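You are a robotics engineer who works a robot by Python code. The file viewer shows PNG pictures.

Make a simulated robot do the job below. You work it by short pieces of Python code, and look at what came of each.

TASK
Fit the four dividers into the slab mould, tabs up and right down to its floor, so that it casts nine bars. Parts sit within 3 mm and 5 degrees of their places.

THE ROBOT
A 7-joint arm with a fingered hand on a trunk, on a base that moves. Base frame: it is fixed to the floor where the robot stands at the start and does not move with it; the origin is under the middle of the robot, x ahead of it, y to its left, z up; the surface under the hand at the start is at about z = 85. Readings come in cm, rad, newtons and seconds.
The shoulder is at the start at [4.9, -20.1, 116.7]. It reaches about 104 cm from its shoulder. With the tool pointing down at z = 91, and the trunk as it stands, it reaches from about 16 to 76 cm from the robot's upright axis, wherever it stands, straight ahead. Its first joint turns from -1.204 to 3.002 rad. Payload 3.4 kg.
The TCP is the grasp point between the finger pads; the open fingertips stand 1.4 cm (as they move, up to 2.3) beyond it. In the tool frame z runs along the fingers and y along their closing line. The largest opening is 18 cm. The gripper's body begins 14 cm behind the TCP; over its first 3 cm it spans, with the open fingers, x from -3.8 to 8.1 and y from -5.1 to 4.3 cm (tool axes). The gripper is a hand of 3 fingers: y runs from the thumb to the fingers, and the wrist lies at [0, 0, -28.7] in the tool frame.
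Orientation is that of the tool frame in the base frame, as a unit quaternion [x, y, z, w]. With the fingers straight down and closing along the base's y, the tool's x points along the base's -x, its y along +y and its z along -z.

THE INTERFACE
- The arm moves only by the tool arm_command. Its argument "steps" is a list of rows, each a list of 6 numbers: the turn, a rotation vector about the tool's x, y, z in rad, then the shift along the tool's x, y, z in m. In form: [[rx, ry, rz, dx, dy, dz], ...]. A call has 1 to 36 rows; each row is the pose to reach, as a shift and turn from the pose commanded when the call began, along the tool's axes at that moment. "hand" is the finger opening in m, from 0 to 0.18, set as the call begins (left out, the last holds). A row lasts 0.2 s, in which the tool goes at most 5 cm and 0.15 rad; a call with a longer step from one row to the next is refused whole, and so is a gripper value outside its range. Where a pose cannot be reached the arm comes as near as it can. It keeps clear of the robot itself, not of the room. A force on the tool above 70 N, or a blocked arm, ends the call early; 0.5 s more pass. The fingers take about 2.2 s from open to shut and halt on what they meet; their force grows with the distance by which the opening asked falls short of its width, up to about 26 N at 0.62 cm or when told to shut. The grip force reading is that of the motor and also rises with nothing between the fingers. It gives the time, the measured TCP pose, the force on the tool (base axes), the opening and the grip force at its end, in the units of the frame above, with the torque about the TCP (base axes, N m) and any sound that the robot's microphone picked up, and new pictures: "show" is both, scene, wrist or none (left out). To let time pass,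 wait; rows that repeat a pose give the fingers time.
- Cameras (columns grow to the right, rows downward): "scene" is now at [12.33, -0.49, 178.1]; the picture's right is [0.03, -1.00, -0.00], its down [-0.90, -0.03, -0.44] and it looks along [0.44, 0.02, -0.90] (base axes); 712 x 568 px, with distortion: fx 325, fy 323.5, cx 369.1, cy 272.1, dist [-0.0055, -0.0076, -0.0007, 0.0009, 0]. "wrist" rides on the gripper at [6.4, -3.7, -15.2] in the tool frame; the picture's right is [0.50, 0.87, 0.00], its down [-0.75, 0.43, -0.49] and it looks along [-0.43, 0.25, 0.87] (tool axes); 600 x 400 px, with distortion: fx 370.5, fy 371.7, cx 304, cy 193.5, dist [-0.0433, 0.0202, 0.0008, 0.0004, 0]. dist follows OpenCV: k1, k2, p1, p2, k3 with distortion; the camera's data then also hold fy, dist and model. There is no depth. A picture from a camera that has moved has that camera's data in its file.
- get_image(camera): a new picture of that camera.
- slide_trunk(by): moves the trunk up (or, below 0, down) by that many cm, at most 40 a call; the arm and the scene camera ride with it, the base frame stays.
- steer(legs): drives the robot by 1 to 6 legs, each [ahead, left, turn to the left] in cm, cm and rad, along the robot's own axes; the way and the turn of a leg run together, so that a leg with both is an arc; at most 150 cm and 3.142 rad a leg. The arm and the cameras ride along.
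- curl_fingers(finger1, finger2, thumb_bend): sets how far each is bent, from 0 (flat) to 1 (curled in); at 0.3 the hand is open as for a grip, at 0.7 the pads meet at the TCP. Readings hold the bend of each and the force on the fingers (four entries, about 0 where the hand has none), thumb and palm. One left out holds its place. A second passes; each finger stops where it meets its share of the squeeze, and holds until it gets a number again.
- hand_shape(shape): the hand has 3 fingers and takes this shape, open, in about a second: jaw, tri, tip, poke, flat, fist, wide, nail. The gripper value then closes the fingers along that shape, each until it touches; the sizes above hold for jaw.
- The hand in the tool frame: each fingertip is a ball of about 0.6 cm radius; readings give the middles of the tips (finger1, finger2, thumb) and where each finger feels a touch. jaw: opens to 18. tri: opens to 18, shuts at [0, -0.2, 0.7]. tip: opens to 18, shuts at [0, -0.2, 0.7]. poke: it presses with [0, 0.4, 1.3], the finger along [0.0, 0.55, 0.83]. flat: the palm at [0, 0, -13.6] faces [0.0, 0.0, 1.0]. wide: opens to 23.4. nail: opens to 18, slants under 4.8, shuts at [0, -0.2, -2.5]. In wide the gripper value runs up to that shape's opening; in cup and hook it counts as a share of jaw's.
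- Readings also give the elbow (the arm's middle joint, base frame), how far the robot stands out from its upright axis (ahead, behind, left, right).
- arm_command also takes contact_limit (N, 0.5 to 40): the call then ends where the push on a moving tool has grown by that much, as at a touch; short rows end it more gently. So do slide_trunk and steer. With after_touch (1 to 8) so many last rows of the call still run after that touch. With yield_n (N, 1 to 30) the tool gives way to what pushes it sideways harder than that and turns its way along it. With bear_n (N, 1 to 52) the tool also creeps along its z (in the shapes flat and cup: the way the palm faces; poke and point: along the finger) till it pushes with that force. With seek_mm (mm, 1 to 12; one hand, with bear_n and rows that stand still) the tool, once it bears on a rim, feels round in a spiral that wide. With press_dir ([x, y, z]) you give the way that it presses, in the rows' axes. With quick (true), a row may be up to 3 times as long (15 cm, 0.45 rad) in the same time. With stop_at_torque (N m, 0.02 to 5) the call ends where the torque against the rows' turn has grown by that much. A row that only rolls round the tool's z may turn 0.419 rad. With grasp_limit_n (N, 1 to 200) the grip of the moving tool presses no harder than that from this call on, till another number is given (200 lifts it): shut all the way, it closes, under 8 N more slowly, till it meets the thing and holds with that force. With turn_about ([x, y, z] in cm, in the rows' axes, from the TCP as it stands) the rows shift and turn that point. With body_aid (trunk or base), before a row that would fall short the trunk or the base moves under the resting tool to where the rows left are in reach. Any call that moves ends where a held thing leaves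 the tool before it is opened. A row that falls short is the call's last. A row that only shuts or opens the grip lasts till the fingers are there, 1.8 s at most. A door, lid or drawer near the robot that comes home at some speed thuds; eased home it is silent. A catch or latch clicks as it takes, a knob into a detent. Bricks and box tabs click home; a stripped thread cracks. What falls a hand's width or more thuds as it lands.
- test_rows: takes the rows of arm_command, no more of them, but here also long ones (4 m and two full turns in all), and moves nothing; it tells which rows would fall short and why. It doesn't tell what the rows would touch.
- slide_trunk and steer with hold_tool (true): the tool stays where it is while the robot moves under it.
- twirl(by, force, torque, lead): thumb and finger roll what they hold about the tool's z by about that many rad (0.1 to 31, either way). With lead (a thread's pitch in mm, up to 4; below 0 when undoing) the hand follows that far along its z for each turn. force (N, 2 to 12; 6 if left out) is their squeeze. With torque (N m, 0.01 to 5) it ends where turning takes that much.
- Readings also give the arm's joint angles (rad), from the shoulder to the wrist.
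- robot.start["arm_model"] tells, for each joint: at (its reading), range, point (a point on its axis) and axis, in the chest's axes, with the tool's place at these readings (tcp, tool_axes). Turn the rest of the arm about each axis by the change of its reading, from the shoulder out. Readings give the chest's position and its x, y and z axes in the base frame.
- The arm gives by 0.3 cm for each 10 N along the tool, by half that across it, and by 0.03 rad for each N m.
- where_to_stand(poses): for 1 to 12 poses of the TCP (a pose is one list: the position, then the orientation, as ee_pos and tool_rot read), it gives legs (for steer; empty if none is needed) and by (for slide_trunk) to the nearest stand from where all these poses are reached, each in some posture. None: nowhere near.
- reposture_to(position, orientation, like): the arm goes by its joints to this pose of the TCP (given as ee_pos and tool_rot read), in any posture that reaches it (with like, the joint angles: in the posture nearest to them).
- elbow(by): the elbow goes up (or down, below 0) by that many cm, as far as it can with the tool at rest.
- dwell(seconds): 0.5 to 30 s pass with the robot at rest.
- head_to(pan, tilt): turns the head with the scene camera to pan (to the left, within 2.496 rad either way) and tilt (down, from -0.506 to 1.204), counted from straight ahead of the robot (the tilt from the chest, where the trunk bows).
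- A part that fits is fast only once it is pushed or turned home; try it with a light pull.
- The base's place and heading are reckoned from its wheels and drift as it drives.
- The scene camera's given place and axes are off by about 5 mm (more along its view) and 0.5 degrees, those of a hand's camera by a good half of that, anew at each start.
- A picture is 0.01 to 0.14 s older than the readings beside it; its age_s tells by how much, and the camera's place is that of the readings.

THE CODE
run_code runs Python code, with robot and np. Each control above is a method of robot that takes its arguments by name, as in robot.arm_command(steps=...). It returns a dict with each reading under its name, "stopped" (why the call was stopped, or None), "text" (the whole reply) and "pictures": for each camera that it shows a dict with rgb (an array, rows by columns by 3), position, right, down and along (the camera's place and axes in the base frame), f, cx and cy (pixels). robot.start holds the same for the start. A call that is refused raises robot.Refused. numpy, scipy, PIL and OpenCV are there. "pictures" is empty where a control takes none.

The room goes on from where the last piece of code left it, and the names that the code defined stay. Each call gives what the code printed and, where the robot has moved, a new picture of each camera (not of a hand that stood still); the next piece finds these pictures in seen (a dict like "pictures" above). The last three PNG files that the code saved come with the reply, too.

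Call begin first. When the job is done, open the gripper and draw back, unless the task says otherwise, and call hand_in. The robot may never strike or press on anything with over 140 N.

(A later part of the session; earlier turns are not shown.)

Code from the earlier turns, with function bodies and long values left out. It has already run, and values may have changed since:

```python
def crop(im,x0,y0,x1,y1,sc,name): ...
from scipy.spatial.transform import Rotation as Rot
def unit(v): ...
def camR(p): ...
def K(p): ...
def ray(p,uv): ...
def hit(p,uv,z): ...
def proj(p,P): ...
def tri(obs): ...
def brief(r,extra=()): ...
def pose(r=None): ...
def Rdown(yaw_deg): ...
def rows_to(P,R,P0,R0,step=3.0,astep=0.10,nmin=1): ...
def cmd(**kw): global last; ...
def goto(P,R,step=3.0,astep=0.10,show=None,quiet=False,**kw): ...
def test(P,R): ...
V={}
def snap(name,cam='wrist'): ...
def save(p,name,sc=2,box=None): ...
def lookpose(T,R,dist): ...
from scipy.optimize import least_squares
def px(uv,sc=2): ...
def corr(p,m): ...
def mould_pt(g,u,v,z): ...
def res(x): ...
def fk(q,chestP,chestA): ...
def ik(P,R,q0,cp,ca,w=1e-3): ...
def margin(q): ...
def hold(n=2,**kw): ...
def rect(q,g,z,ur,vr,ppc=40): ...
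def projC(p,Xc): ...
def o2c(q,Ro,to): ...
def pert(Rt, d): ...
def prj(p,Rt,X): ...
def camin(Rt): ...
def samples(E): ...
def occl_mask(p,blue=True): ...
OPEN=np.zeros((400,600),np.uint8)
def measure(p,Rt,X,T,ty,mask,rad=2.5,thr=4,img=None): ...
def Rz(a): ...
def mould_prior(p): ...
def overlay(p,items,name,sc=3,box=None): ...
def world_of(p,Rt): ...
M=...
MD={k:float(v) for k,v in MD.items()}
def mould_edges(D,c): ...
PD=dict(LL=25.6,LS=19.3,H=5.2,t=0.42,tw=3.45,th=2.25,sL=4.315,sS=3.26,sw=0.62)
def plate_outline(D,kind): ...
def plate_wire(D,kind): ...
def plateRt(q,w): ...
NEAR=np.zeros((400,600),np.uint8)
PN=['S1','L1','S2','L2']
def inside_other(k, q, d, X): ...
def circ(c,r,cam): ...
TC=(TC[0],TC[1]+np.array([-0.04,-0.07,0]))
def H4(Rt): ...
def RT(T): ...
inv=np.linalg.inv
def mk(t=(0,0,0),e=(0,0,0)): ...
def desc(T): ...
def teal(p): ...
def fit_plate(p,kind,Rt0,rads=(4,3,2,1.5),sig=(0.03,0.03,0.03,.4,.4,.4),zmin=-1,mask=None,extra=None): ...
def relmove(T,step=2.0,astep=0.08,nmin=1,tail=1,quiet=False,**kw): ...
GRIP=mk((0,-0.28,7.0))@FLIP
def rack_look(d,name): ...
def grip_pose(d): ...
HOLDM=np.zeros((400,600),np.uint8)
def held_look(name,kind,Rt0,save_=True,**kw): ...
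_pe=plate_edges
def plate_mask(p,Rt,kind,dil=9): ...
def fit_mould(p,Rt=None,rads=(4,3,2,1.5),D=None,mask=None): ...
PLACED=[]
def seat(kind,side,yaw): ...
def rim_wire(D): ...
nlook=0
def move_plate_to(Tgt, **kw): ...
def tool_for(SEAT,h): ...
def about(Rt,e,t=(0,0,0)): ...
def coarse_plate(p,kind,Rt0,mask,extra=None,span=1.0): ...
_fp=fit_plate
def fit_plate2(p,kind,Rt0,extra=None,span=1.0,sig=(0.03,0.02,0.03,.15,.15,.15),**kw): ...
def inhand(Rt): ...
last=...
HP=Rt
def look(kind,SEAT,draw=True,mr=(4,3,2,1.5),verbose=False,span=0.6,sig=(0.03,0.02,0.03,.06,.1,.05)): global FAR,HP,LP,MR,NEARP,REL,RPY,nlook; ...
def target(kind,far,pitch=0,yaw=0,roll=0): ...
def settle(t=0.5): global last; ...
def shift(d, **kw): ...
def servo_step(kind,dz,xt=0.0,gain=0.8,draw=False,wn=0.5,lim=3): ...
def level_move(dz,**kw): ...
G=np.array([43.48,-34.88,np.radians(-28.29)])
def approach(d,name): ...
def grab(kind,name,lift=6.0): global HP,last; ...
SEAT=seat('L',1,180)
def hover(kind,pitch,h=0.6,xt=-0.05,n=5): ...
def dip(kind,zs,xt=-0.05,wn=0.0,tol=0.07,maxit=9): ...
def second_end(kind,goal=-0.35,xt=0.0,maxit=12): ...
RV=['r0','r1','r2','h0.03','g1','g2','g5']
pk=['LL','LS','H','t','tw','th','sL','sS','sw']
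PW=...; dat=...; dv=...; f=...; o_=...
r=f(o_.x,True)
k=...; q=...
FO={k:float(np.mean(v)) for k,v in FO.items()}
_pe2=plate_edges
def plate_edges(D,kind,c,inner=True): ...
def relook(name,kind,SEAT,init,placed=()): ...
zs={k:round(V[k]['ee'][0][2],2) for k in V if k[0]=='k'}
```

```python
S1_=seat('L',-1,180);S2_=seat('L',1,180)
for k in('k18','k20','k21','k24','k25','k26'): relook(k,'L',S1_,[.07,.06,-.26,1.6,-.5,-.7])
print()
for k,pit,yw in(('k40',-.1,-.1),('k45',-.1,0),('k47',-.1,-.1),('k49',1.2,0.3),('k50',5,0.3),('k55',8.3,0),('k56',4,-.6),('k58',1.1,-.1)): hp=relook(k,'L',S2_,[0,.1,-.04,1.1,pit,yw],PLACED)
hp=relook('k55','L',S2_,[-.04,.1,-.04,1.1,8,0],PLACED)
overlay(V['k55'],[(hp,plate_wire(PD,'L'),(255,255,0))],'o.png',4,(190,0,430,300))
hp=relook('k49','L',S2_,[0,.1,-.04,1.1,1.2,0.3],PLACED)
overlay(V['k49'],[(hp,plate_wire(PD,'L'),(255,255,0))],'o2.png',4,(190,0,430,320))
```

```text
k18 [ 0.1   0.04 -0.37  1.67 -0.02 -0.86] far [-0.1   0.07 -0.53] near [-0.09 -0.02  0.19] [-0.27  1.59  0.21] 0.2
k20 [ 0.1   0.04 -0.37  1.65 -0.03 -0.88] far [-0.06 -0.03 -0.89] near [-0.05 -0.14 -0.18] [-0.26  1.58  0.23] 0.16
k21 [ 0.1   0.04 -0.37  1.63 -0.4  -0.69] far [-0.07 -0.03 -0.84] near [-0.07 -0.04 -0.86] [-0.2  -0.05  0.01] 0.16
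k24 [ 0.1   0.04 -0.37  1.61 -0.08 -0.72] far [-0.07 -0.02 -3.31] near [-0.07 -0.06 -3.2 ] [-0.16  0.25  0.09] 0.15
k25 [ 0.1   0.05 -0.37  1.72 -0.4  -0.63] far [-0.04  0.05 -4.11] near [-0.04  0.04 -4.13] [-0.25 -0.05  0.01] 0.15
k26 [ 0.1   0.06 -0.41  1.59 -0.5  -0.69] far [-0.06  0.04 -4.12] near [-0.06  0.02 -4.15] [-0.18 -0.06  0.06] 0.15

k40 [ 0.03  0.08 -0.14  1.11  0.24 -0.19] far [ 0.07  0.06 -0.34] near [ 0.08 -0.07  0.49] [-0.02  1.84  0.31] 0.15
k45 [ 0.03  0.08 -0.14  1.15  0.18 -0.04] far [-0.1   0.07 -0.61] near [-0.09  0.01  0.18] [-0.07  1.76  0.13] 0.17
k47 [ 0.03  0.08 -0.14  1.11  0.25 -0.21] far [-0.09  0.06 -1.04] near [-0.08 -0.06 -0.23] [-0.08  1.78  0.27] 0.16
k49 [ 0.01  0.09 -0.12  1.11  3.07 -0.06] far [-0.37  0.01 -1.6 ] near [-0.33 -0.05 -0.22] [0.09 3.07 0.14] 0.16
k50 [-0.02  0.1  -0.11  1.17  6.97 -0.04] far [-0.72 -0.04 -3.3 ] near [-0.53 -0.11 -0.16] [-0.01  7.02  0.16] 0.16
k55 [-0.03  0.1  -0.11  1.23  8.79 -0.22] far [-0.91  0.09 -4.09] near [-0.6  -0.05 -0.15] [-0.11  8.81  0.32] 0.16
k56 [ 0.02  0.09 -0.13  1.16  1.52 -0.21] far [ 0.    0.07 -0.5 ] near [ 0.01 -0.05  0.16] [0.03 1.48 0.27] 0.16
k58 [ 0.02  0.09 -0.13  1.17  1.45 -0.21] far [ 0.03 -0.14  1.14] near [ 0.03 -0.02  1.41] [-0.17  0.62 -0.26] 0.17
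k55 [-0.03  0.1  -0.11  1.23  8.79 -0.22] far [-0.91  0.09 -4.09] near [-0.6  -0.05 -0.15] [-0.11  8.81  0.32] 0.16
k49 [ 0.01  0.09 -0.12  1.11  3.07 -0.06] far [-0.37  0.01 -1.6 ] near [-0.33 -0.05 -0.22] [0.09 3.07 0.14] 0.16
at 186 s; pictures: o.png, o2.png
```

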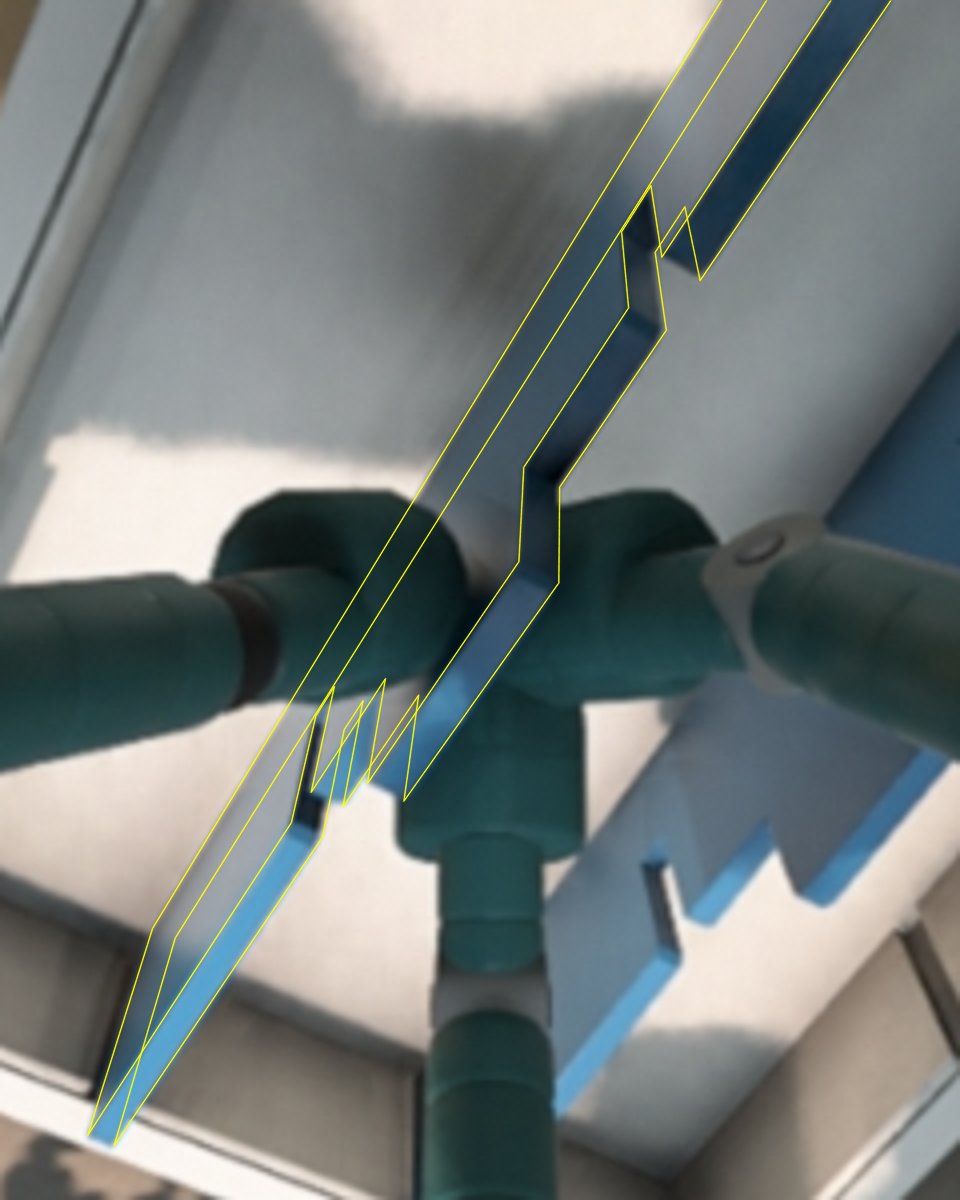

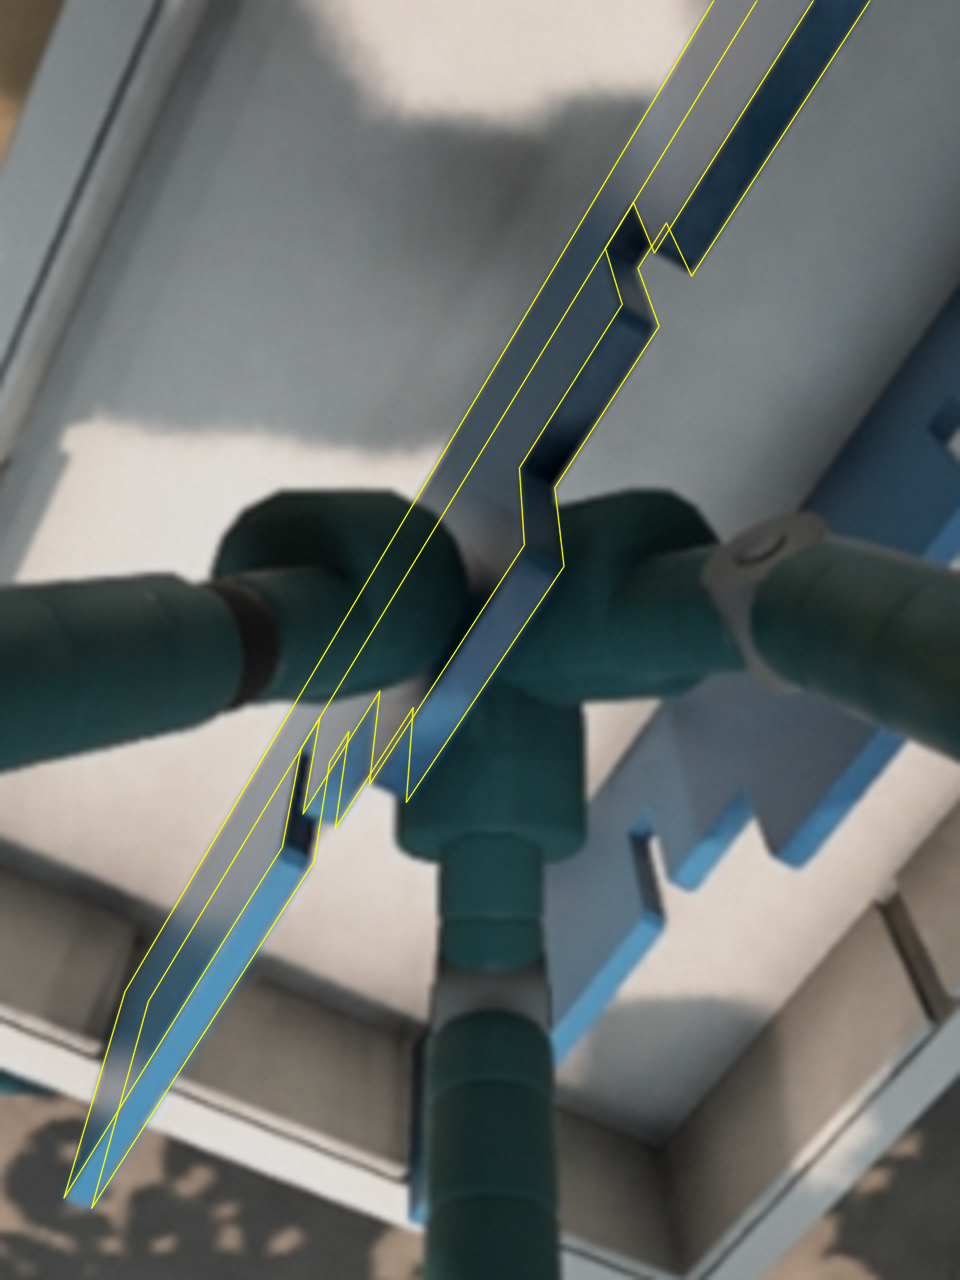

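```python
ZOFF=0.22
def look(kind,SEAT,draw=True,mr=(4,3,2,1.5),verbose=False,span=0.6,sig=(0.03,0.03,0.03,.15,.15,.15)):
    global HP,nlook,MR,REL,LP,FAR,NEARP,RPY,RMS
    nlook+=1;p=snap('k%d'%nlook);p['fmask']=HOLDM;LP=p
    pm=plate_mask(p,HP,kind,15)|HOLDM
    Rp=mould_prior(p)
    for k2,T2 in PLACED: pm|=plate_mask(p,RT(H4(Rp)@T2),k2,13)
    MR,i2=fit_mould(p,rads=mr,mask=pm>0)
    toM=inv(H4(MR))@H4(HP)
    def ex(X):
        Y=X@toM[:3,:3].T+toM[:3,3];ok=~((Y[:,2]<0.15)&(np.abs(X[:,0])>PD['L'+kind]/2-.6))
        if kind=='S' and PLACED:
            c=camin(RT(H4(MR)));d=c-Y   # hidden behind a long divider?
            for k2,T2 in PLACED:
                if k2!='L': continue
                for off in(-.35,0,.35):
                    t=(T2[1,3]+off-Y[:,1])/d[:,1];zz=Y[:,2]+t*d[:,2];ok&=~((t>-0.02)&(t<1)&(zz<1.35))
        return ok
    best=None
    for dp in(0,1.5,-1.5,3,-3,5):
        R0=about(HP,(0,dp,0))
        if dp==0: R0=coarse_plate(p,kind,R0,HOLDM>0,ex,span)
        for j in range(2): R0,i1=_fp(p,kind,R0,rads=(2.5,2,1.5),sig=sig,extra=ex)
        if best is None or i1['rms']<best[1]['rms']-0.005: best=(R0,i1)
        if best[1]['rms']<0.2: break
    HP,i1=best;RMS=i1['rms']
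    REL=inv(SEAT)@inv(H4(MR))@H4(HP)
    L=PD['L'+kind]/2
    FAR=(REL@[L,0,0,1])[:3]-[L,0,MD['H']-ZOFF];NEARP=(REL@[-L,0,0,1])[:3]+[L,0,-MD['H']+ZOFF];RPY=Rot.from_matrix(REL[:3,:3]).as_euler('xyz',degrees=True)
    if verbose: print('plate',i1,'\nmould',i2,*world_of(p,MR))
    print('  hand',np.round(inhand(HP),2),'| far',np.round(FAR,2),'near',np.round(NEARP,2),'rpy',np.round(RPY,2),'| rms',i1['rms'],i2['rms'],'mould',np.round(world_of(p,MR)[0],2),round(world_of(p,MR)[1][0],2))
    if draw:
        overlay(p,[(MR,rim_wire(MD),(255,0,0)),(HP,plate_wire(PD,kind),(255,255,0))],'look.png',3,(130,0,480,340))
    return REL
def target(kind,far,pitch=0,yaw=0,roll=0):
    L=PD['L'+kind]/2
    return mk(np.array(far)+[L,0,MD['H']-ZOFF])@mk(e=(roll,pitch,yaw))@mk((-L,0,0))
def settle(t=0.5):
    global last
    last=robot.dwell(seconds=t);print('  F',last.get('mean force'),'T',last['wrist_torque'],'z',last['ee_pos'][2]);return last
settle(2);look('L',SEAT,draw=False)
move_plate_to(target('L',(-0.03,0,0.6),1.2,0.1),step=0.4,quiet=True);settle();look('L',SEAT,draw=False)
print(dip('L',[0.25,0.08,-0.15],xt=-0.05))
```

```text
F [0.17, 0.02, -0.66] T [0.02, 0.0, 0.02] z 98.85
  hand [ 0.02  0.09 -0.13  1.17  1.46 -0.21] | far [ 0.02 -0.14  1.36] near [ 0.02 -0.02  1.64] rpy [-0.18  0.63 -0.26] | rms 0.17 0.14 mould [ 43.44 -34.98  90.57] -28.34
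move [-0.009  0.028  0.631 -0.181  0.581 -0.344]
  F [-0.07, -0.53, -0.59] T [-0.01, 0.0, -0.01] z 98.18
  hand [ 0.03  0.09 -0.14  1.16  1.39 -0.21] | far [-0.12  0.03  0.65] near [-0.11 -0.08  1.18] rpy [-0.02  1.17  0.25] | rms 0.15 0.15 mould [ 43.57 -34.93  90.72] -28.3
shift [ 0.05 -0.02 -0.4 ]
  F [-0.15, 0.14, -0.78] T [0.02, 0.01, 0.02] z 97.85
  hand [ 0.02  0.09 -0.13  1.18  1.5  -0.23] | far [-0.13  0.02  0.16] near [-0.12 -0.09  0.71] rpy [-0.06  1.23  0.24] | rms 0.16 0.15 mould [ 43.46 -34.89  90.63] -28.35
shift [ 0.05 -0.01 -0.08]
  F [-0.29, -0.23, -0.76] T [-0.01, -0.04, 0.01] z 97.85
  hand [ 0.02  0.09 -0.13  1.18  1.47 -0.22] | far [-0.13  0.01  0.18] near [-0.13 -0.08  0.7 ] rpy [-0.09  1.17  0.21] | rms 0.15 0.15 mould [ 43.46 -34.89  90.62] -28.32
shift [ 0.06 -0.01  0.  ]
  F [-0.12, 0.17, -0.5] T [-0.01, -0.01, 0.0] z 97.7
  hand [ 0.02  0.09 -0.13  1.19  1.46 -0.22] | far [-0.    0.    0.11] near [ 0.   -0.1   0.64] rpy [-0.09  1.17  0.22] | rms 0.15 0.14 mould [ 43.51 -34.91  90.66] -28.38
shift [-0.03 -0.   -0.26]
  F [-0.06, -0.04, -0.59] T [-0.02, -0.01, 0.03] z 97.45
  hand [ 0.02  0.09 -0.13  1.18  1.45 -0.22] | far [-0.02  0.02 -0.16] near [-0.01 -0.09  0.38] rpy [-0.06  1.21  0.24] | rms 0.16 0.15 mould [ 43.44 -34.96  90.61] -28.34
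True
at 195 s; pictures: scene, wrist, look.png
```

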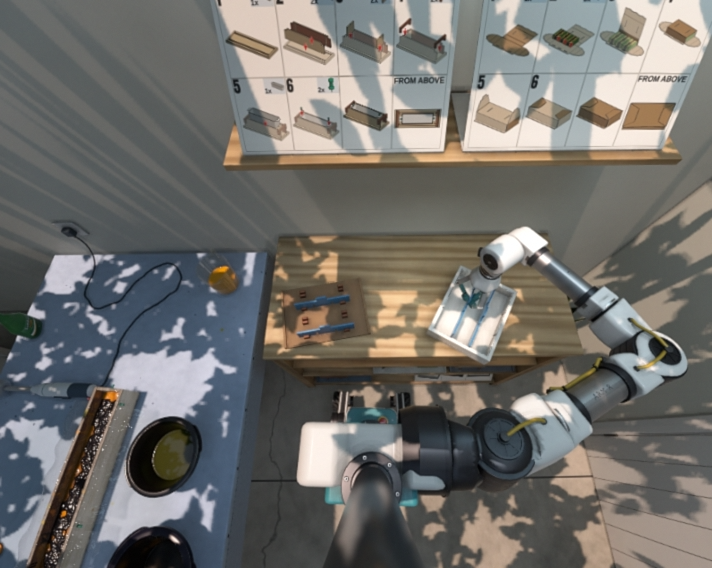

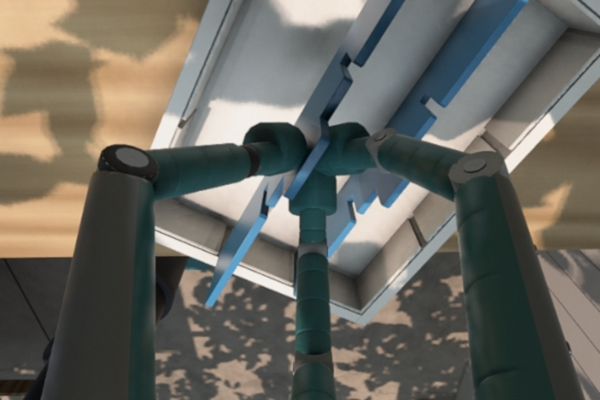

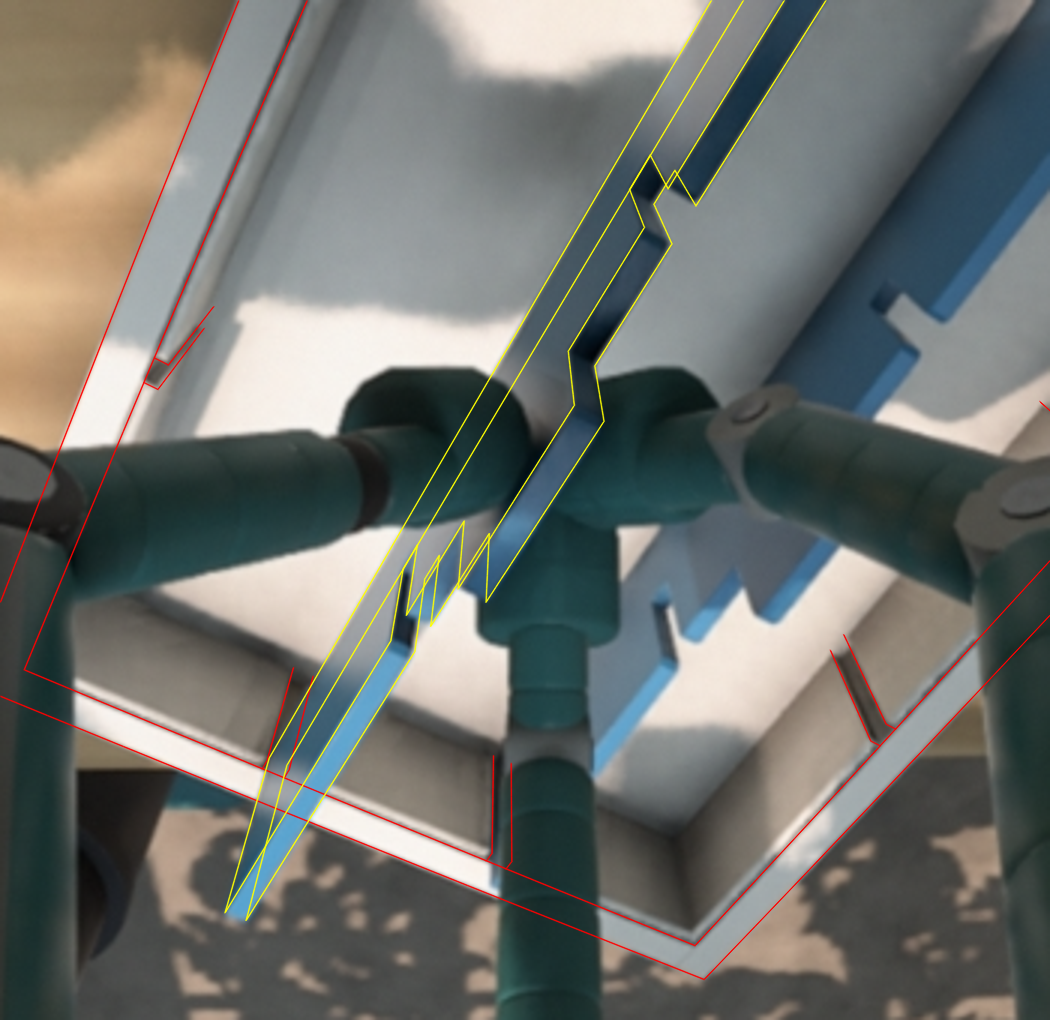

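```python
def second_end(kind,goal=-0.5,xt=0.03,maxit=14,yt=0.0):
    h0=inhand(HP)
    for it in range(maxit):
        if NEARP[2]<goal: return True
        ok=abs(NEARP[1]-yt)<0.06 and abs(NEARP[0]-xt)<0.06
        dz=-0.17 if (ok or NEARP[2]>0.3 or NEARP[2]<-0.12) else -0.01
        if servo_step(kind,dz,xt=xt,gain=0.5,wn=0.85): return False
        if (NEARP[2]<0.12 and abs(inhand(HP)[4]-h0[4])>0.7) or last['mean force'][2]>0.6 or RMS>0.25: print('touch?');return False
    return False
print(second_end('L'));look('L',SEAT);
```

```text
shift [ 0.02  0.04 -0.17]
  F [0.42, -0.04, -1.05] T [0.02, 0.0, 0.01] z 97.31
  hand [ 0.02  0.09 -0.13  1.19  1.76 -0.22] | far [ 0.05 -0.   -0.37] near [ 0.06 -0.1   0.29] rpy [-0.09  1.48  0.21] | rms 0.15 0.15 mould [ 43.48 -34.88  90.66] -28.48
shift [-0.02  0.04 -0.01]
  F [-0.28, -0.09, -0.31] T [0.0, 0.02, 0.04] z 97.32
  hand [ 0.02  0.09 -0.13  1.22  1.61 -0.15] | far [ 0.05  0.   -0.4 ] near [ 0.06 -0.05  0.19] rpy [-0.13  1.32  0.12] | rms 0.16 0.15 mould [ 43.53 -35.02  90.6 ] -28.31
shift [-0.01  0.02 -0.17]
  F [-0.13, 0.0, -0.75] T [0.02, 0.0, 0.0] z 97.14
  hand [ 0.02  0.09 -0.13  1.17  1.52 -0.25] | far [ 0.05  0.05 -0.54] near [ 0.06 -0.06  0.01] rpy [-0.07  1.23  0.25] | rms 0.16 0.14 mould [ 43.4  -35.02  90.59] -28.41
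shift [-0.01  0.02 -0.01]
  F [-0.18, -0.05, -0.64] T [-0.02, 0.0, 0.0] z 97.15
  hand [ 0.03  0.09 -0.14  1.17  1.5  -0.24] | far [ 0.05  0.04 -0.52] near [ 0.05 -0.07  0.03] rpy [-0.06  1.22  0.24] | rms 0.17 0.15 mould [ 43.4  -35.02  90.59] -28.41
shift [-0.01  0.03 -0.01]
  F [-0.17, 0.01, -0.27] T [0.01, 0.02, 0.01] z 97.12
  hand [ 0.02  0.09 -0.13  1.25  1.49  0.04] | far [-0.01  0.08 -0.49] near [-0.01  0.08  0.09] rpy [-0.11  1.28 -0.  ] | rms 0.18 0.14 mould [ 43.49 -35.05  90.74] -28.36
shift [ 0.02 -0.04 -0.01]
  F [0.07, 0.45, -0.64] T [0.0, -0.01, 0.0] z 97.06
  hand [ 0.02  0.09 -0.13  1.26  1.38  0.12] | far [-0.02  0.08 -0.52] near [-0.02  0.13 -0.01] rpy [-0.17  1.12 -0.12] | rms 0.16 0.14 mould [ 43.51 -35.09  90.53] -28.26
shift [ 0.02 -0.06 -0.01]
  F [-0.15, -0.02, -0.77] T [0.0, 0.02, -0.01] z 97.08
  hand [ 0.02  0.09 -0.12  1.19  1.41 -0.23] | far [ 0.04  0.03 -0.54] near [ 0.04 -0.07 -0.04] rpy [-0.09  1.11  0.23] | rms 0.16 0.14 mould [ 43.54 -34.86  90.54] -28.46
shift [-0.    0.03 -0.01]
  F [-0.06, -0.23, -0.48] T [-0.03, 0.01, 0.0] z 97.09
  hand [ 0.02  0.09 -0.13  1.18  1.46 -0.24] | far [ 0.02  0.04 -0.54] near [ 0.02 -0.07 -0.01] rpy [-0.09  1.18  0.24] | rms 0.17 0.14 mould [ 43.54 -34.86  90.54] -28.47
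shift [ 0.    0.03 -0.01]
  F [0.03, -0.02, -0.47] T [-0.03, -0.02, -0.03] z 97.09
  hand [ 0.02  0.09 -0.13  1.18  1.42 -0.24] | far [ 0.02  0.04 -0.54] near [ 0.03 -0.07 -0.02] rpy [-0.09  1.16  0.24] | rms 0.16 0.14 mould [ 43.54 -34.86  90.54] -28.48
shift [ 0.    0.03 -0.01]
  F [0.11, -0.18, -0.8] T [0.0, -0.02, 0.0] z 97.14
  hand [ 0.02  0.09 -0.13  1.26  1.48  0.06] | far [ 0.01  0.08 -0.55] near [0.02 0.09 0.01] rpy [-0.13  1.26 -0.03] | rms 0.16 0.15 mould [ 43.55 -34.93  90.58] -28.45
shift [ 0.01 -0.04 -0.01]
  F [-0.22, 0.01, -0.4] T [-0.04, -0.02, -0.02] z 97.14
  hand [ 0.02  0.09 -0.13  1.26  1.47  0.06] | far [ 0.02  0.08 -0.55] near [0.02 0.09 0.01] rpy [-0.13  1.24 -0.02] | rms 0.17 0.14 mould [ 43.54 -34.92  90.57] -28.46
shift [ 0.   -0.04 -0.01]
  F [-0.43, 0.21, -0.75] T [0.02, 0.0, 0.0] z 97.13
  hand [ 0.02  0.09 -0.13  1.2   1.42 -0.2 ] | far [ 0.05  0.07 -0.59] near [ 0.05 -0.01 -0.07] rpy [-0.11  1.15  0.2 ] | rms 0.17 0.14 mould [ 43.44 -34.84  90.69] -28.4
shift [-0.01  0.   -0.17]
  F [-0.22, 0.13, -0.21] T [0.01, -0.02, 0.0] z 96.81
  hand [ 0.02  0.09 -0.13  1.18  1.43 -0.24] | far [-0.06  0.05 -0.75] near [-0.05 -0.05 -0.24] rpy [-0.1   1.14  0.24] | rms 0.16 0.14 mould [ 43.39 -34.91  90.65] -28.35
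shift [ 0.04  0.02 -0.17]
  F [-0.03, 0.03, -0.35] T [-0.01, 0.02, 0.0] z 96.69
  hand [ 0.02  0.09 -0.13  1.22  1.37 -0.03] | far [ 0.01  0.08 -0.92] near [ 0.02  0.06 -0.42] rpy [-0.11  1.12  0.04] | rms 0.16 0.15 mould [ 43.47 -34.87  90.71] -28.39
False
  hand [ 0.02  0.09 -0.13  1.24  1.39 -0.03] | far [ 0.01  0.08 -0.92] near [ 0.01  0.06 -0.42] rpy [-0.14  1.12  0.04] | rms 0.16 0.15 mould [ 43.46 -34.87  90.71] -28.39
at 211 s; pictures: scene, wrist, look.png
```

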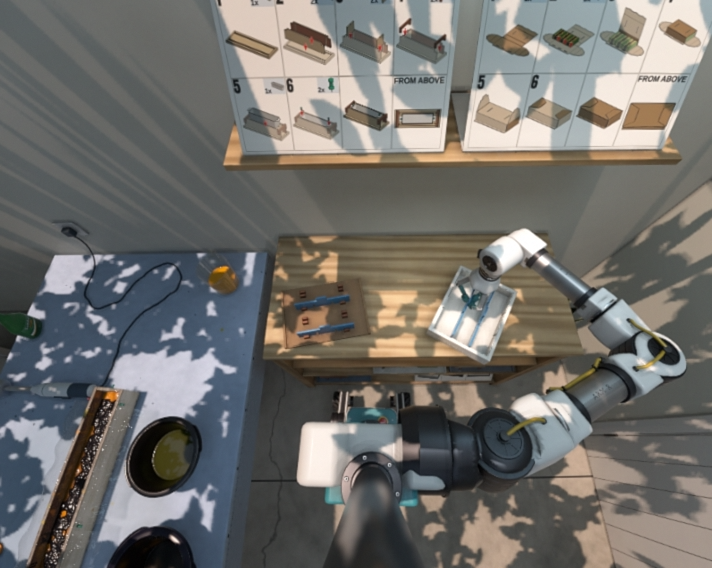

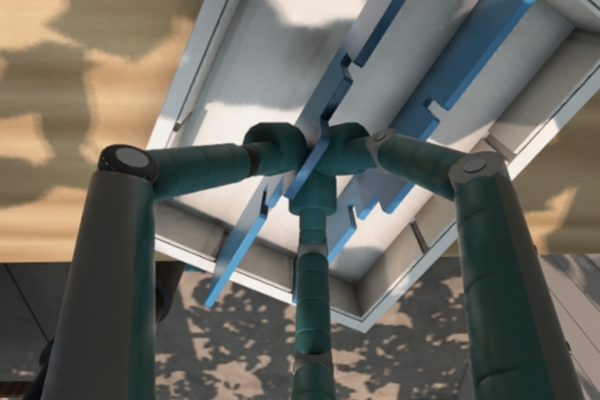

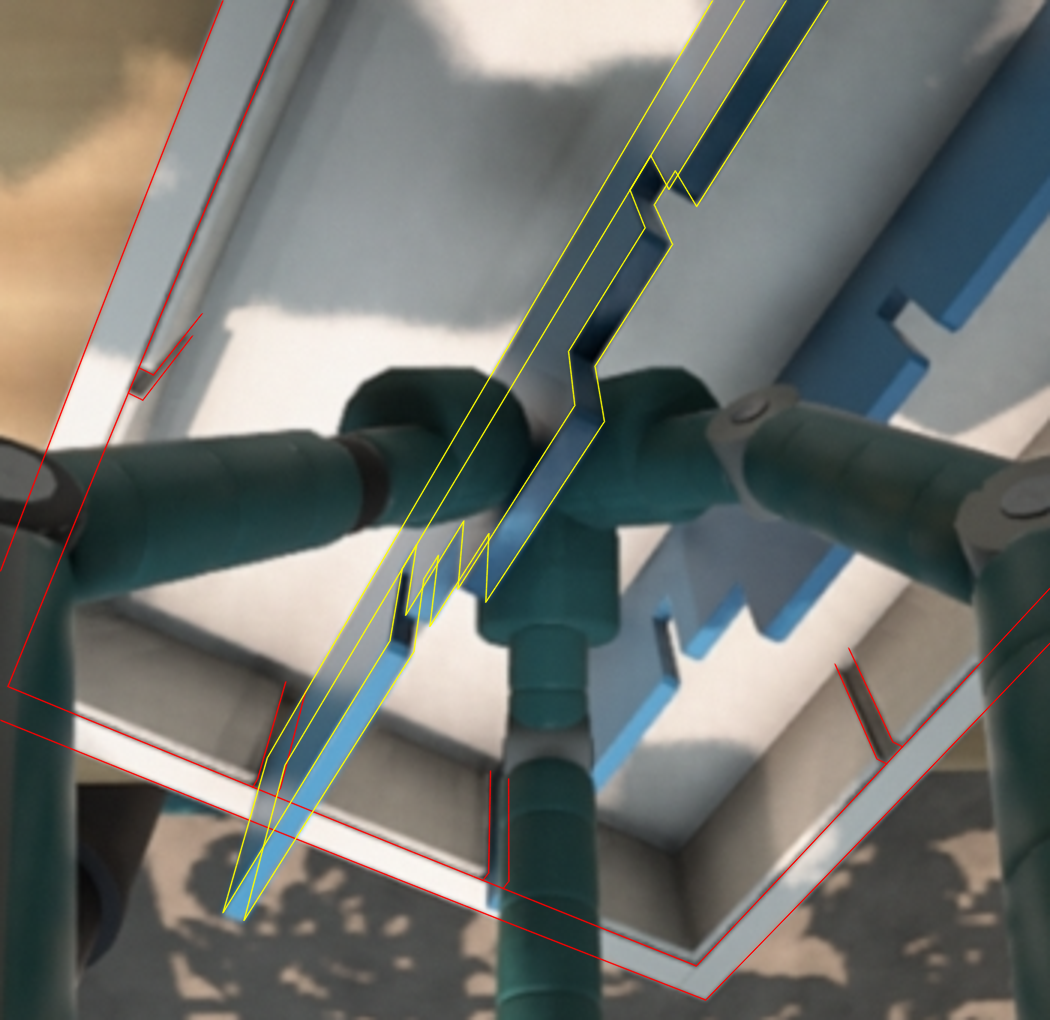

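```python
def descend(kind,until=-3.2,step=0.6):
    for i in range(10):
        if max(FAR[2],NEARP[2])<until or min(FAR[2],NEARP[2])<-3.5: return True
        if servo_step(kind,-step,gain=0.5): return False
        if abs(RPY[1])>1.6 or RMS>0.26 or last['mean force'][2]>1.0: print('tilt/force');return False
    return False
servo_step('L',-0.4,gain=0.5)
assert NEARP[2]<-0.65 and RPY[1]<1.7
level_move(-0.3,contact_limit=3);print(last['stopped']);settle();look('L',SEAT,draw=False)
print(descend('L'));look('L',SEAT);
```

```text
shift [-0.01 -0.03 -0.4 ]
  F [0.05, 0.11, -0.51] T [0.0, -0.01, 0.0] z 96.23
  hand [ 0.02  0.09 -0.13  1.18  1.39 -0.24] | far [ 0.04  0.07 -1.32] near [ 0.04 -0.05 -0.82] rpy [-0.07  1.12  0.27] | rms 0.16 0.14 mould [ 43.39 -35.    90.7 ] -28.35
move [ 0.177 -0.014  0.297 -0.005 -1.124 -0.022]
None
  F [0.24, -0.35, -0.86] T [0.02, 0.01, 0.01] z 95.96
  hand [ 0.03  0.09 -0.14  1.15  1.37 -0.08] | far [-0.02 -0.03 -1.44] near [-0.02 -0.07 -1.33] rpy [-0.24  0.24  0.08] | rms 0.15 0.14 mould [ 43.51 -34.99  90.51] -28.3
shift [ 0.01  0.03 -0.6 ]
  F [0.51, 0.14, -0.6] T [0.02, 0.02, -0.02] z 95.45
  hand [ 0.03  0.09 -0.14  1.21  1.29 -0.11] | far [ 0.04  0.05 -1.94] near [ 0.04  0.01 -1.88] rpy [-0.34  0.13  0.08] | rms 0.15 0.14 mould [ 43.54 -35.    90.68] -28.3
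shift [-0.02 -0.02 -0.6 ]
  F [-0.14, -0.02, -0.37] T [0.0, 0.01, 0.03] z 94.84
  hand [ 0.03  0.09 -0.14  0.99  1.01  0.05] | far [-0.   -0.09 -2.4 ] near [-0.   -0.05 -2.48] rpy [-0.1  -0.18 -0.09] | rms 0.15 0.15 mould [ 43.47 -34.9   90.57] -28.3
shift [ 0.    0.03 -0.6 ]
  F [-0.1, 0.24, -0.38] T [-0.01, 0.0, 0.0] z 94.21
  hand [ 0.03  0.09 -0.15  1.19  1.42 -0.15] | far [-0.06 -0.02 -3.17] near [-0.06 -0.06 -3.08] rpy [-0.29  0.2   0.08] | rms 0.17 0.16 mould [ 43.39 -35.    90.65] -28.31
shift [ 0.03  0.02 -0.6 ]
  F [0.02, -0.26, -0.74] T [0.02, -0.01, 0.01] z 93.61
  hand [ 0.03  0.09 -0.15  1.23  1.38 -0.18] | far [ 0.02  0.02 -3.79] near [ 0.02 -0.03 -3.72] rpy [-0.38  0.17  0.12] | rms 0.16 0.16 mould [ 43.42 -34.93  90.71] -28.27
True
  hand [ 0.03  0.09 -0.15  1.25  1.38 -0.18] | far [ 0.02  0.02 -3.79] near [ 0.02 -0.03 -3.72] rpy [-0.39  0.17  0.12] | rms 0.16 0.16 mould [ 43.42 -34.93  90.71] -28.27
at 220 s; pictures: scene, wrist, look.png
```

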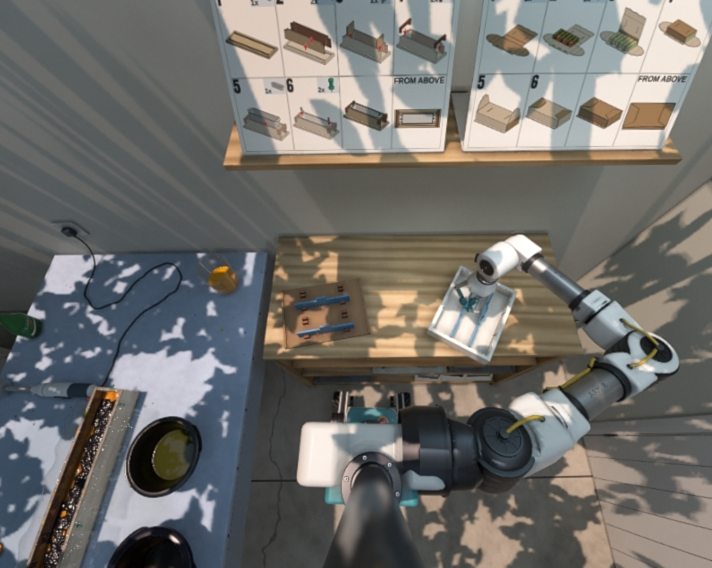

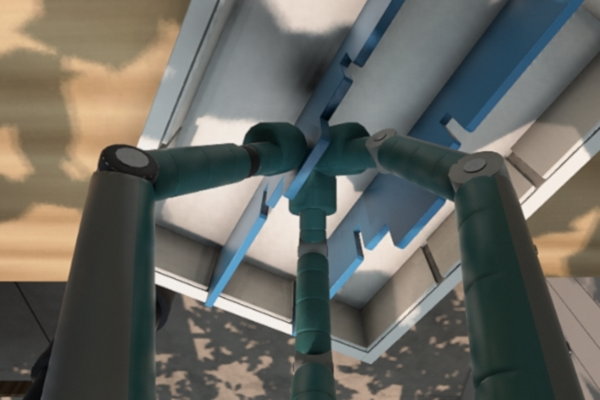

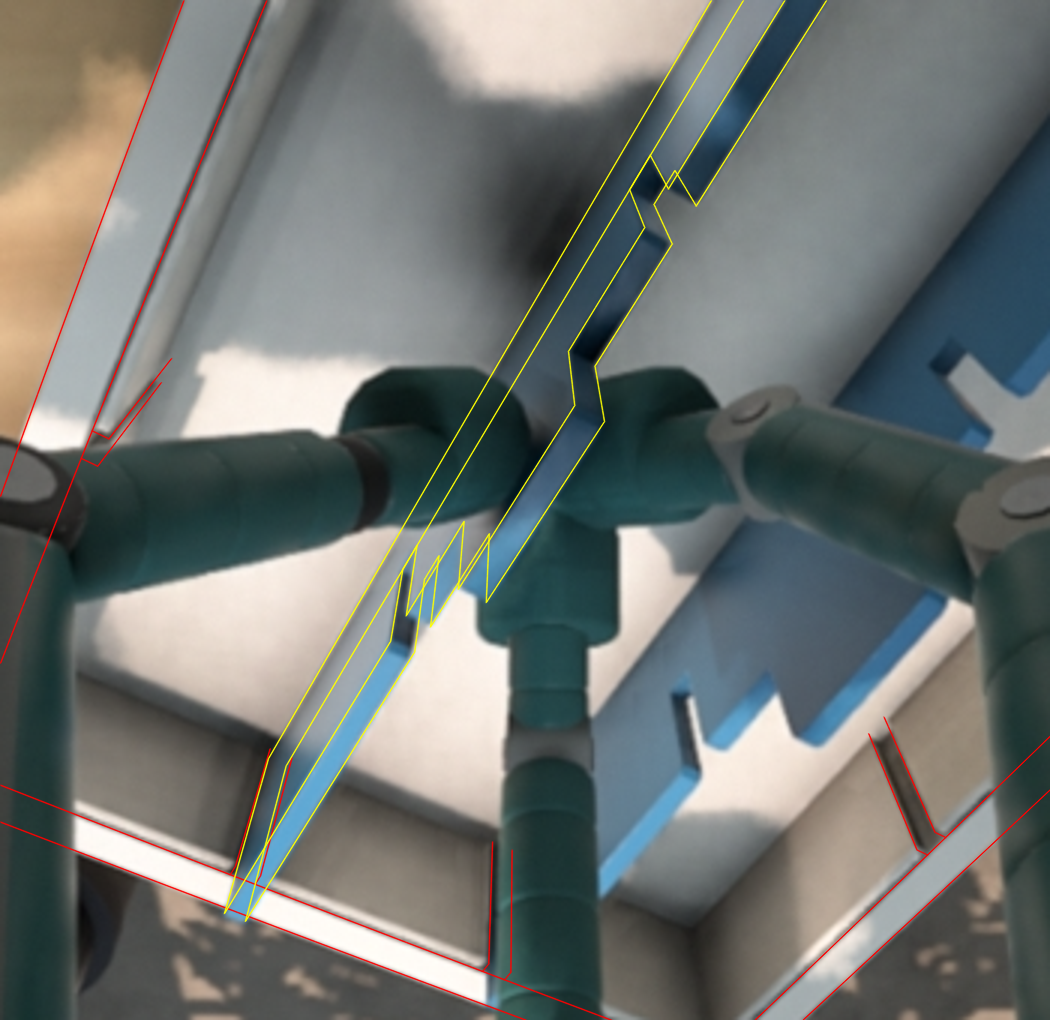

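```python
def seat_release(kind):
    r=shift((0,0,-0.7),contact_limit=4,step=0.1);print(r['stopped'])
    r=hold(8,bear_n=5);brief(r,['mean force']);look(kind,SEAT)
    assert max(FAR[2],NEARP[2])<-3.75
    relmove(mk((0,0,-0.15)),quiet=True);settle()
    r=hold(3,hand=0.032);brief(r)
    relmove(mk((0,0,-7.5)),step=1.0)
    PLACED.append((kind,SEAT.copy()))
seat_release('L')
```

```text
stopped in row 8: the force on the tool changed by as much as was asked; the commanded pose now lies on the row's line, as far along as the tool got
stopped=None | time=223.8 | ee_pos=[44.93, -32.38, 93.22] | tool_rot=[0.969, -0.246, -0.012, 0.004] | contact_force=[-0.5, 0.1, 3.7] | wrist_torque=[-0.01, -0.01, -0.04] | finger_gap=1.21 | gripper_force=25.7 | mean force=[-0.48, -0.26, 3.96]
  hand [ 0.02  0.1  -0.19  0.97  1.05 -0.16] | far [ 0.03 -0.01 -3.91] near [ 0.03 -0.06 -3.95] rpy [-0.17 -0.08  0.11] | rms 0.16 0.16 mould [ 43.53 -34.94  90.64] -28.25
  F [0.29, -0.13, 1.19] T [0.04, -0.02, 0.0] z 93.24
stopped=None | time=226.6 | ee_pos=[44.76, -32.35, 93.39] | tool_rot=[0.969, -0.245, -0.013, 0.004] | contact_force=[0.1, -0.1, -0.4] | wrist_torque=[0.0, 0.01, 0.0] | finger_gap=3.23 | gripper_force=0.1
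stopped=None | time=228.7 | ee_pos=[44.96, -32.27, 100.89] | tool_rot=[0.969, -0.246, -0.012, 0.003] | contact_force=[0.0, -0.8, 0.1] | wrist_torque=[-0.01, -0.04, -0.01] | finger_gap=3.26 | gripper_force=0.0
at 229 s; pictures: scene, wrist, look.png
```

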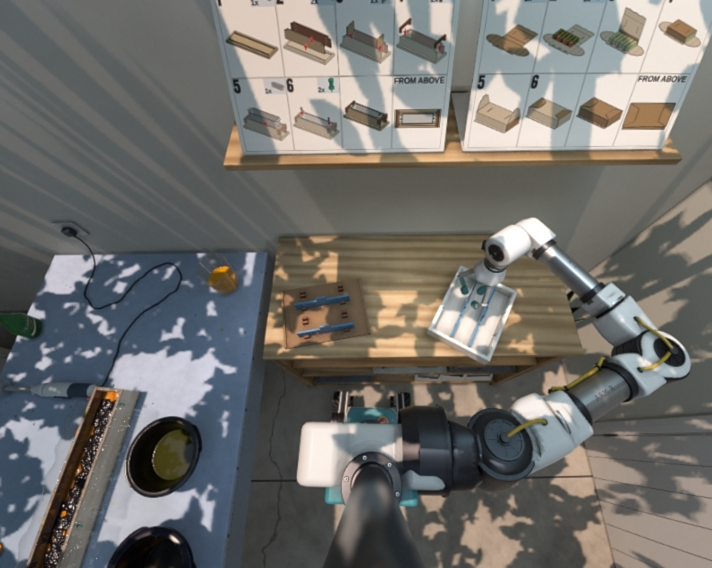

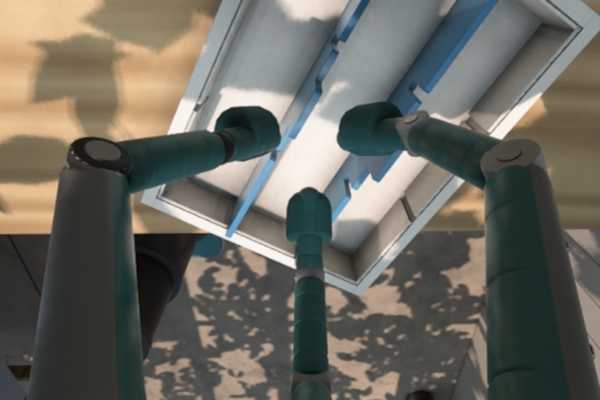

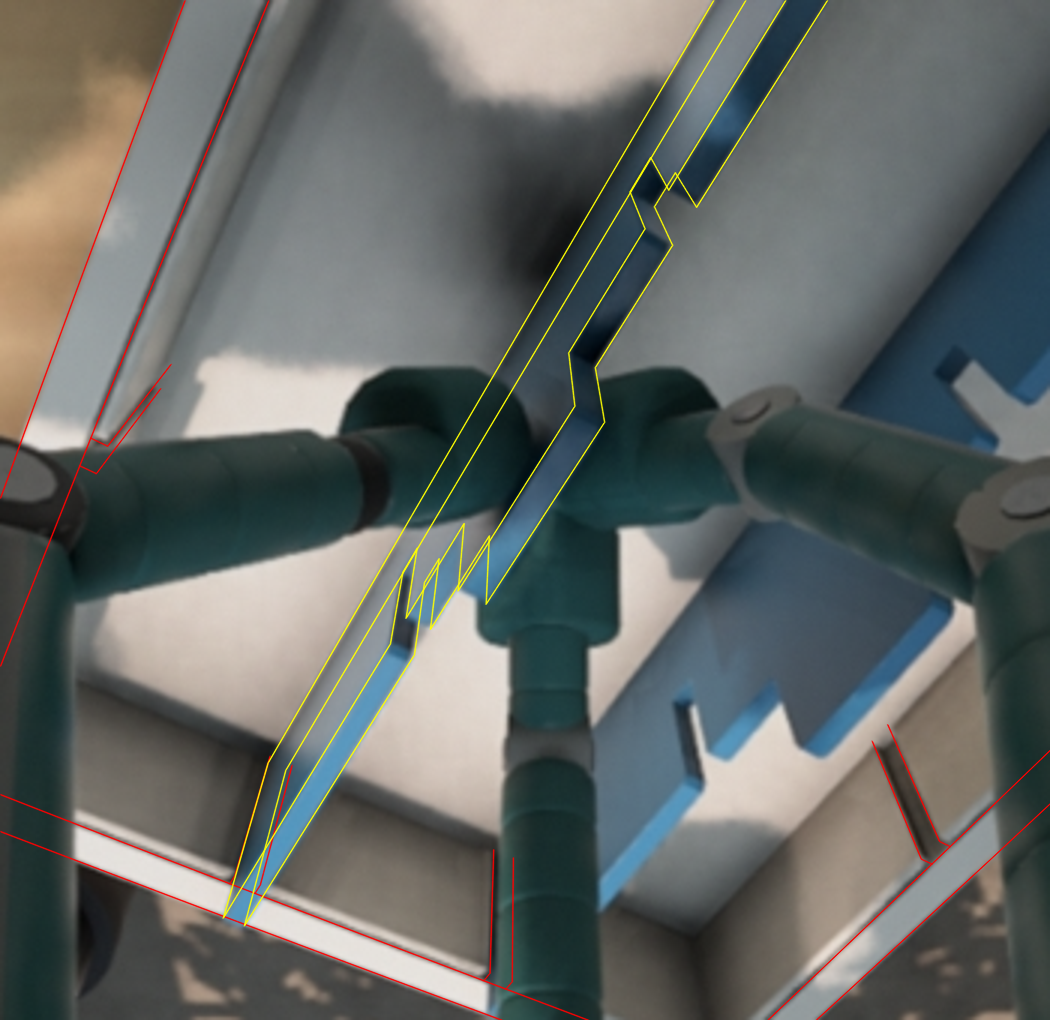

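```python
T=mould_pt(G,0,0,90)
hold(2,hand=0.18)
for nm,yaw,dist in (('n0',125,30),('n1',90,29),('n2',40,29),('n3',0,30)):
    R=Rdown(yaw);P=lookpose(T,R,dist);print(P)
    goto(P,R,quiet=True); robot.dwell(seconds=0.5); p=snap(nm);p['fmask']=OPEN
def fit_placed(names,draw=True):
    FRs={};pl=[T2.copy() for _,T2 in PLACED]
    for k in names:
        p=V[k];pm=OPEN.copy()
        for k2,T2 in PLACED: pm|=plate_mask(p,RT(H4(mould_prior(p))@T2),k2,13)
        FRs[k],inf=fit_mould(p,mask=pm>0);print(k,inf['rms'],*world_of(p,FRs[k]))
    for j,(kind,T2) in enumerate(PLACED):
        for rad in(3,2,1.5,1.2):
            dat=[]
            for k in names:
                p=V[k];Rt=RT(H4(FRs[k])@pl[j]);X,T_,ty=samples([e[:3]+(e[3]*2,) for e in plate_edges(PD,kind,camin(Rt))])
                m_=OPEN.copy()
                if kind=='L':
                    for i2,(k2,T3) in enumerate(PLACED):
                        if k2=='S': m_|=plate_mask(p,RT(H4(FRs[k])@pl[i2]),k2,5)
                uv,n,o,w=measure(p,Rt,X,T_,ty,m_>0,rad);m=(w>0)&(X[:,2]>4.3)
                dat.append((p,FRs[k],X[m],uv[m]+n[m]*o[m,None],n[m],w[m]))
            def f(d):
                Tn=H4(pert(RT(pl[j]),d))
                return np.r_[np.concatenate([w*((prj(p,RT(H4(Fr)@Tn),X)-tg)*n).sum(1) for p,Fr,X,tg,n,w in dat]),d*0.1]
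            o_=least_squares(f,np.zeros(6),loss='soft_l1',f_scale=0.3);pl[j]=H4(pert(RT(pl[j]),o_.x))
        rel=inv(T2)@pl[j];L=PD['L'+kind]/2;Hh=PD['H']
        print(kind,T2[:2,3],'top ends off (seat frame)',(rel@[L,0,Hh,1])[:3]-[L,0,Hh],(rel@[-L,0,Hh,1])[:3]-[-L,0,Hh],'rpy',Rot.from_matrix(rel[:3,:3]).as_euler('xyz',degrees=True),'rms',round(np.median(np.abs(o_.fun))*1.48,2),'top mid in mould',(pl[j]@[0,0,Hh,1])[:3])
    return FRs,pl
FRs,pl=fit_placed(['n0','n1','n2','n3'])
for k in('n1','n2'): overlay(V[k],[(RT(H4(FRs[k])@T2),plate_wire(PD,'L'),(255,255,0)) for T2 in pl],k+'.png',2)
save(V['n3'],'n3.png')
```

```text
[ 50.292 -38.011 100.844]
[ 47.014 -40.923  99.976]
[ 41.122 -41.472  99.976]
[ 37.008 -38.664 100.844]
n0 0.15 [ 43.446 -34.927  90.58 ] [-28.316  -0.029   0.122]
n1 0.15 [ 43.427 -34.926  90.708] [-28.284   0.062   0.038]
n2 0.14 [ 43.442 -35.001  90.613] [-28.27    0.064  -0.049]
n3 0.14 [ 43.409 -34.964  90.612] [-28.325   0.051  -0.081]
L [ 0.   -3.26] top ends off (seat frame) [-0.064  0.021 -0.083] [-0.063  0.027 -0.029] rpy [ 0.168  0.12  -0.013] rms 0.27 top mid in mould [ 0.063 -3.284  0.976]
L [0.   3.26] top ends off (seat frame) [ 0.027  0.002 -0.05 ] [ 0.027 -0.081 -0.102] rpy [ 0.094 -0.115  0.184] rms 0.23 top mid in mould [-0.027  3.299  0.956]
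at 241 s; pictures: scene, wrist, n1.png, n2.png, n3.png
```

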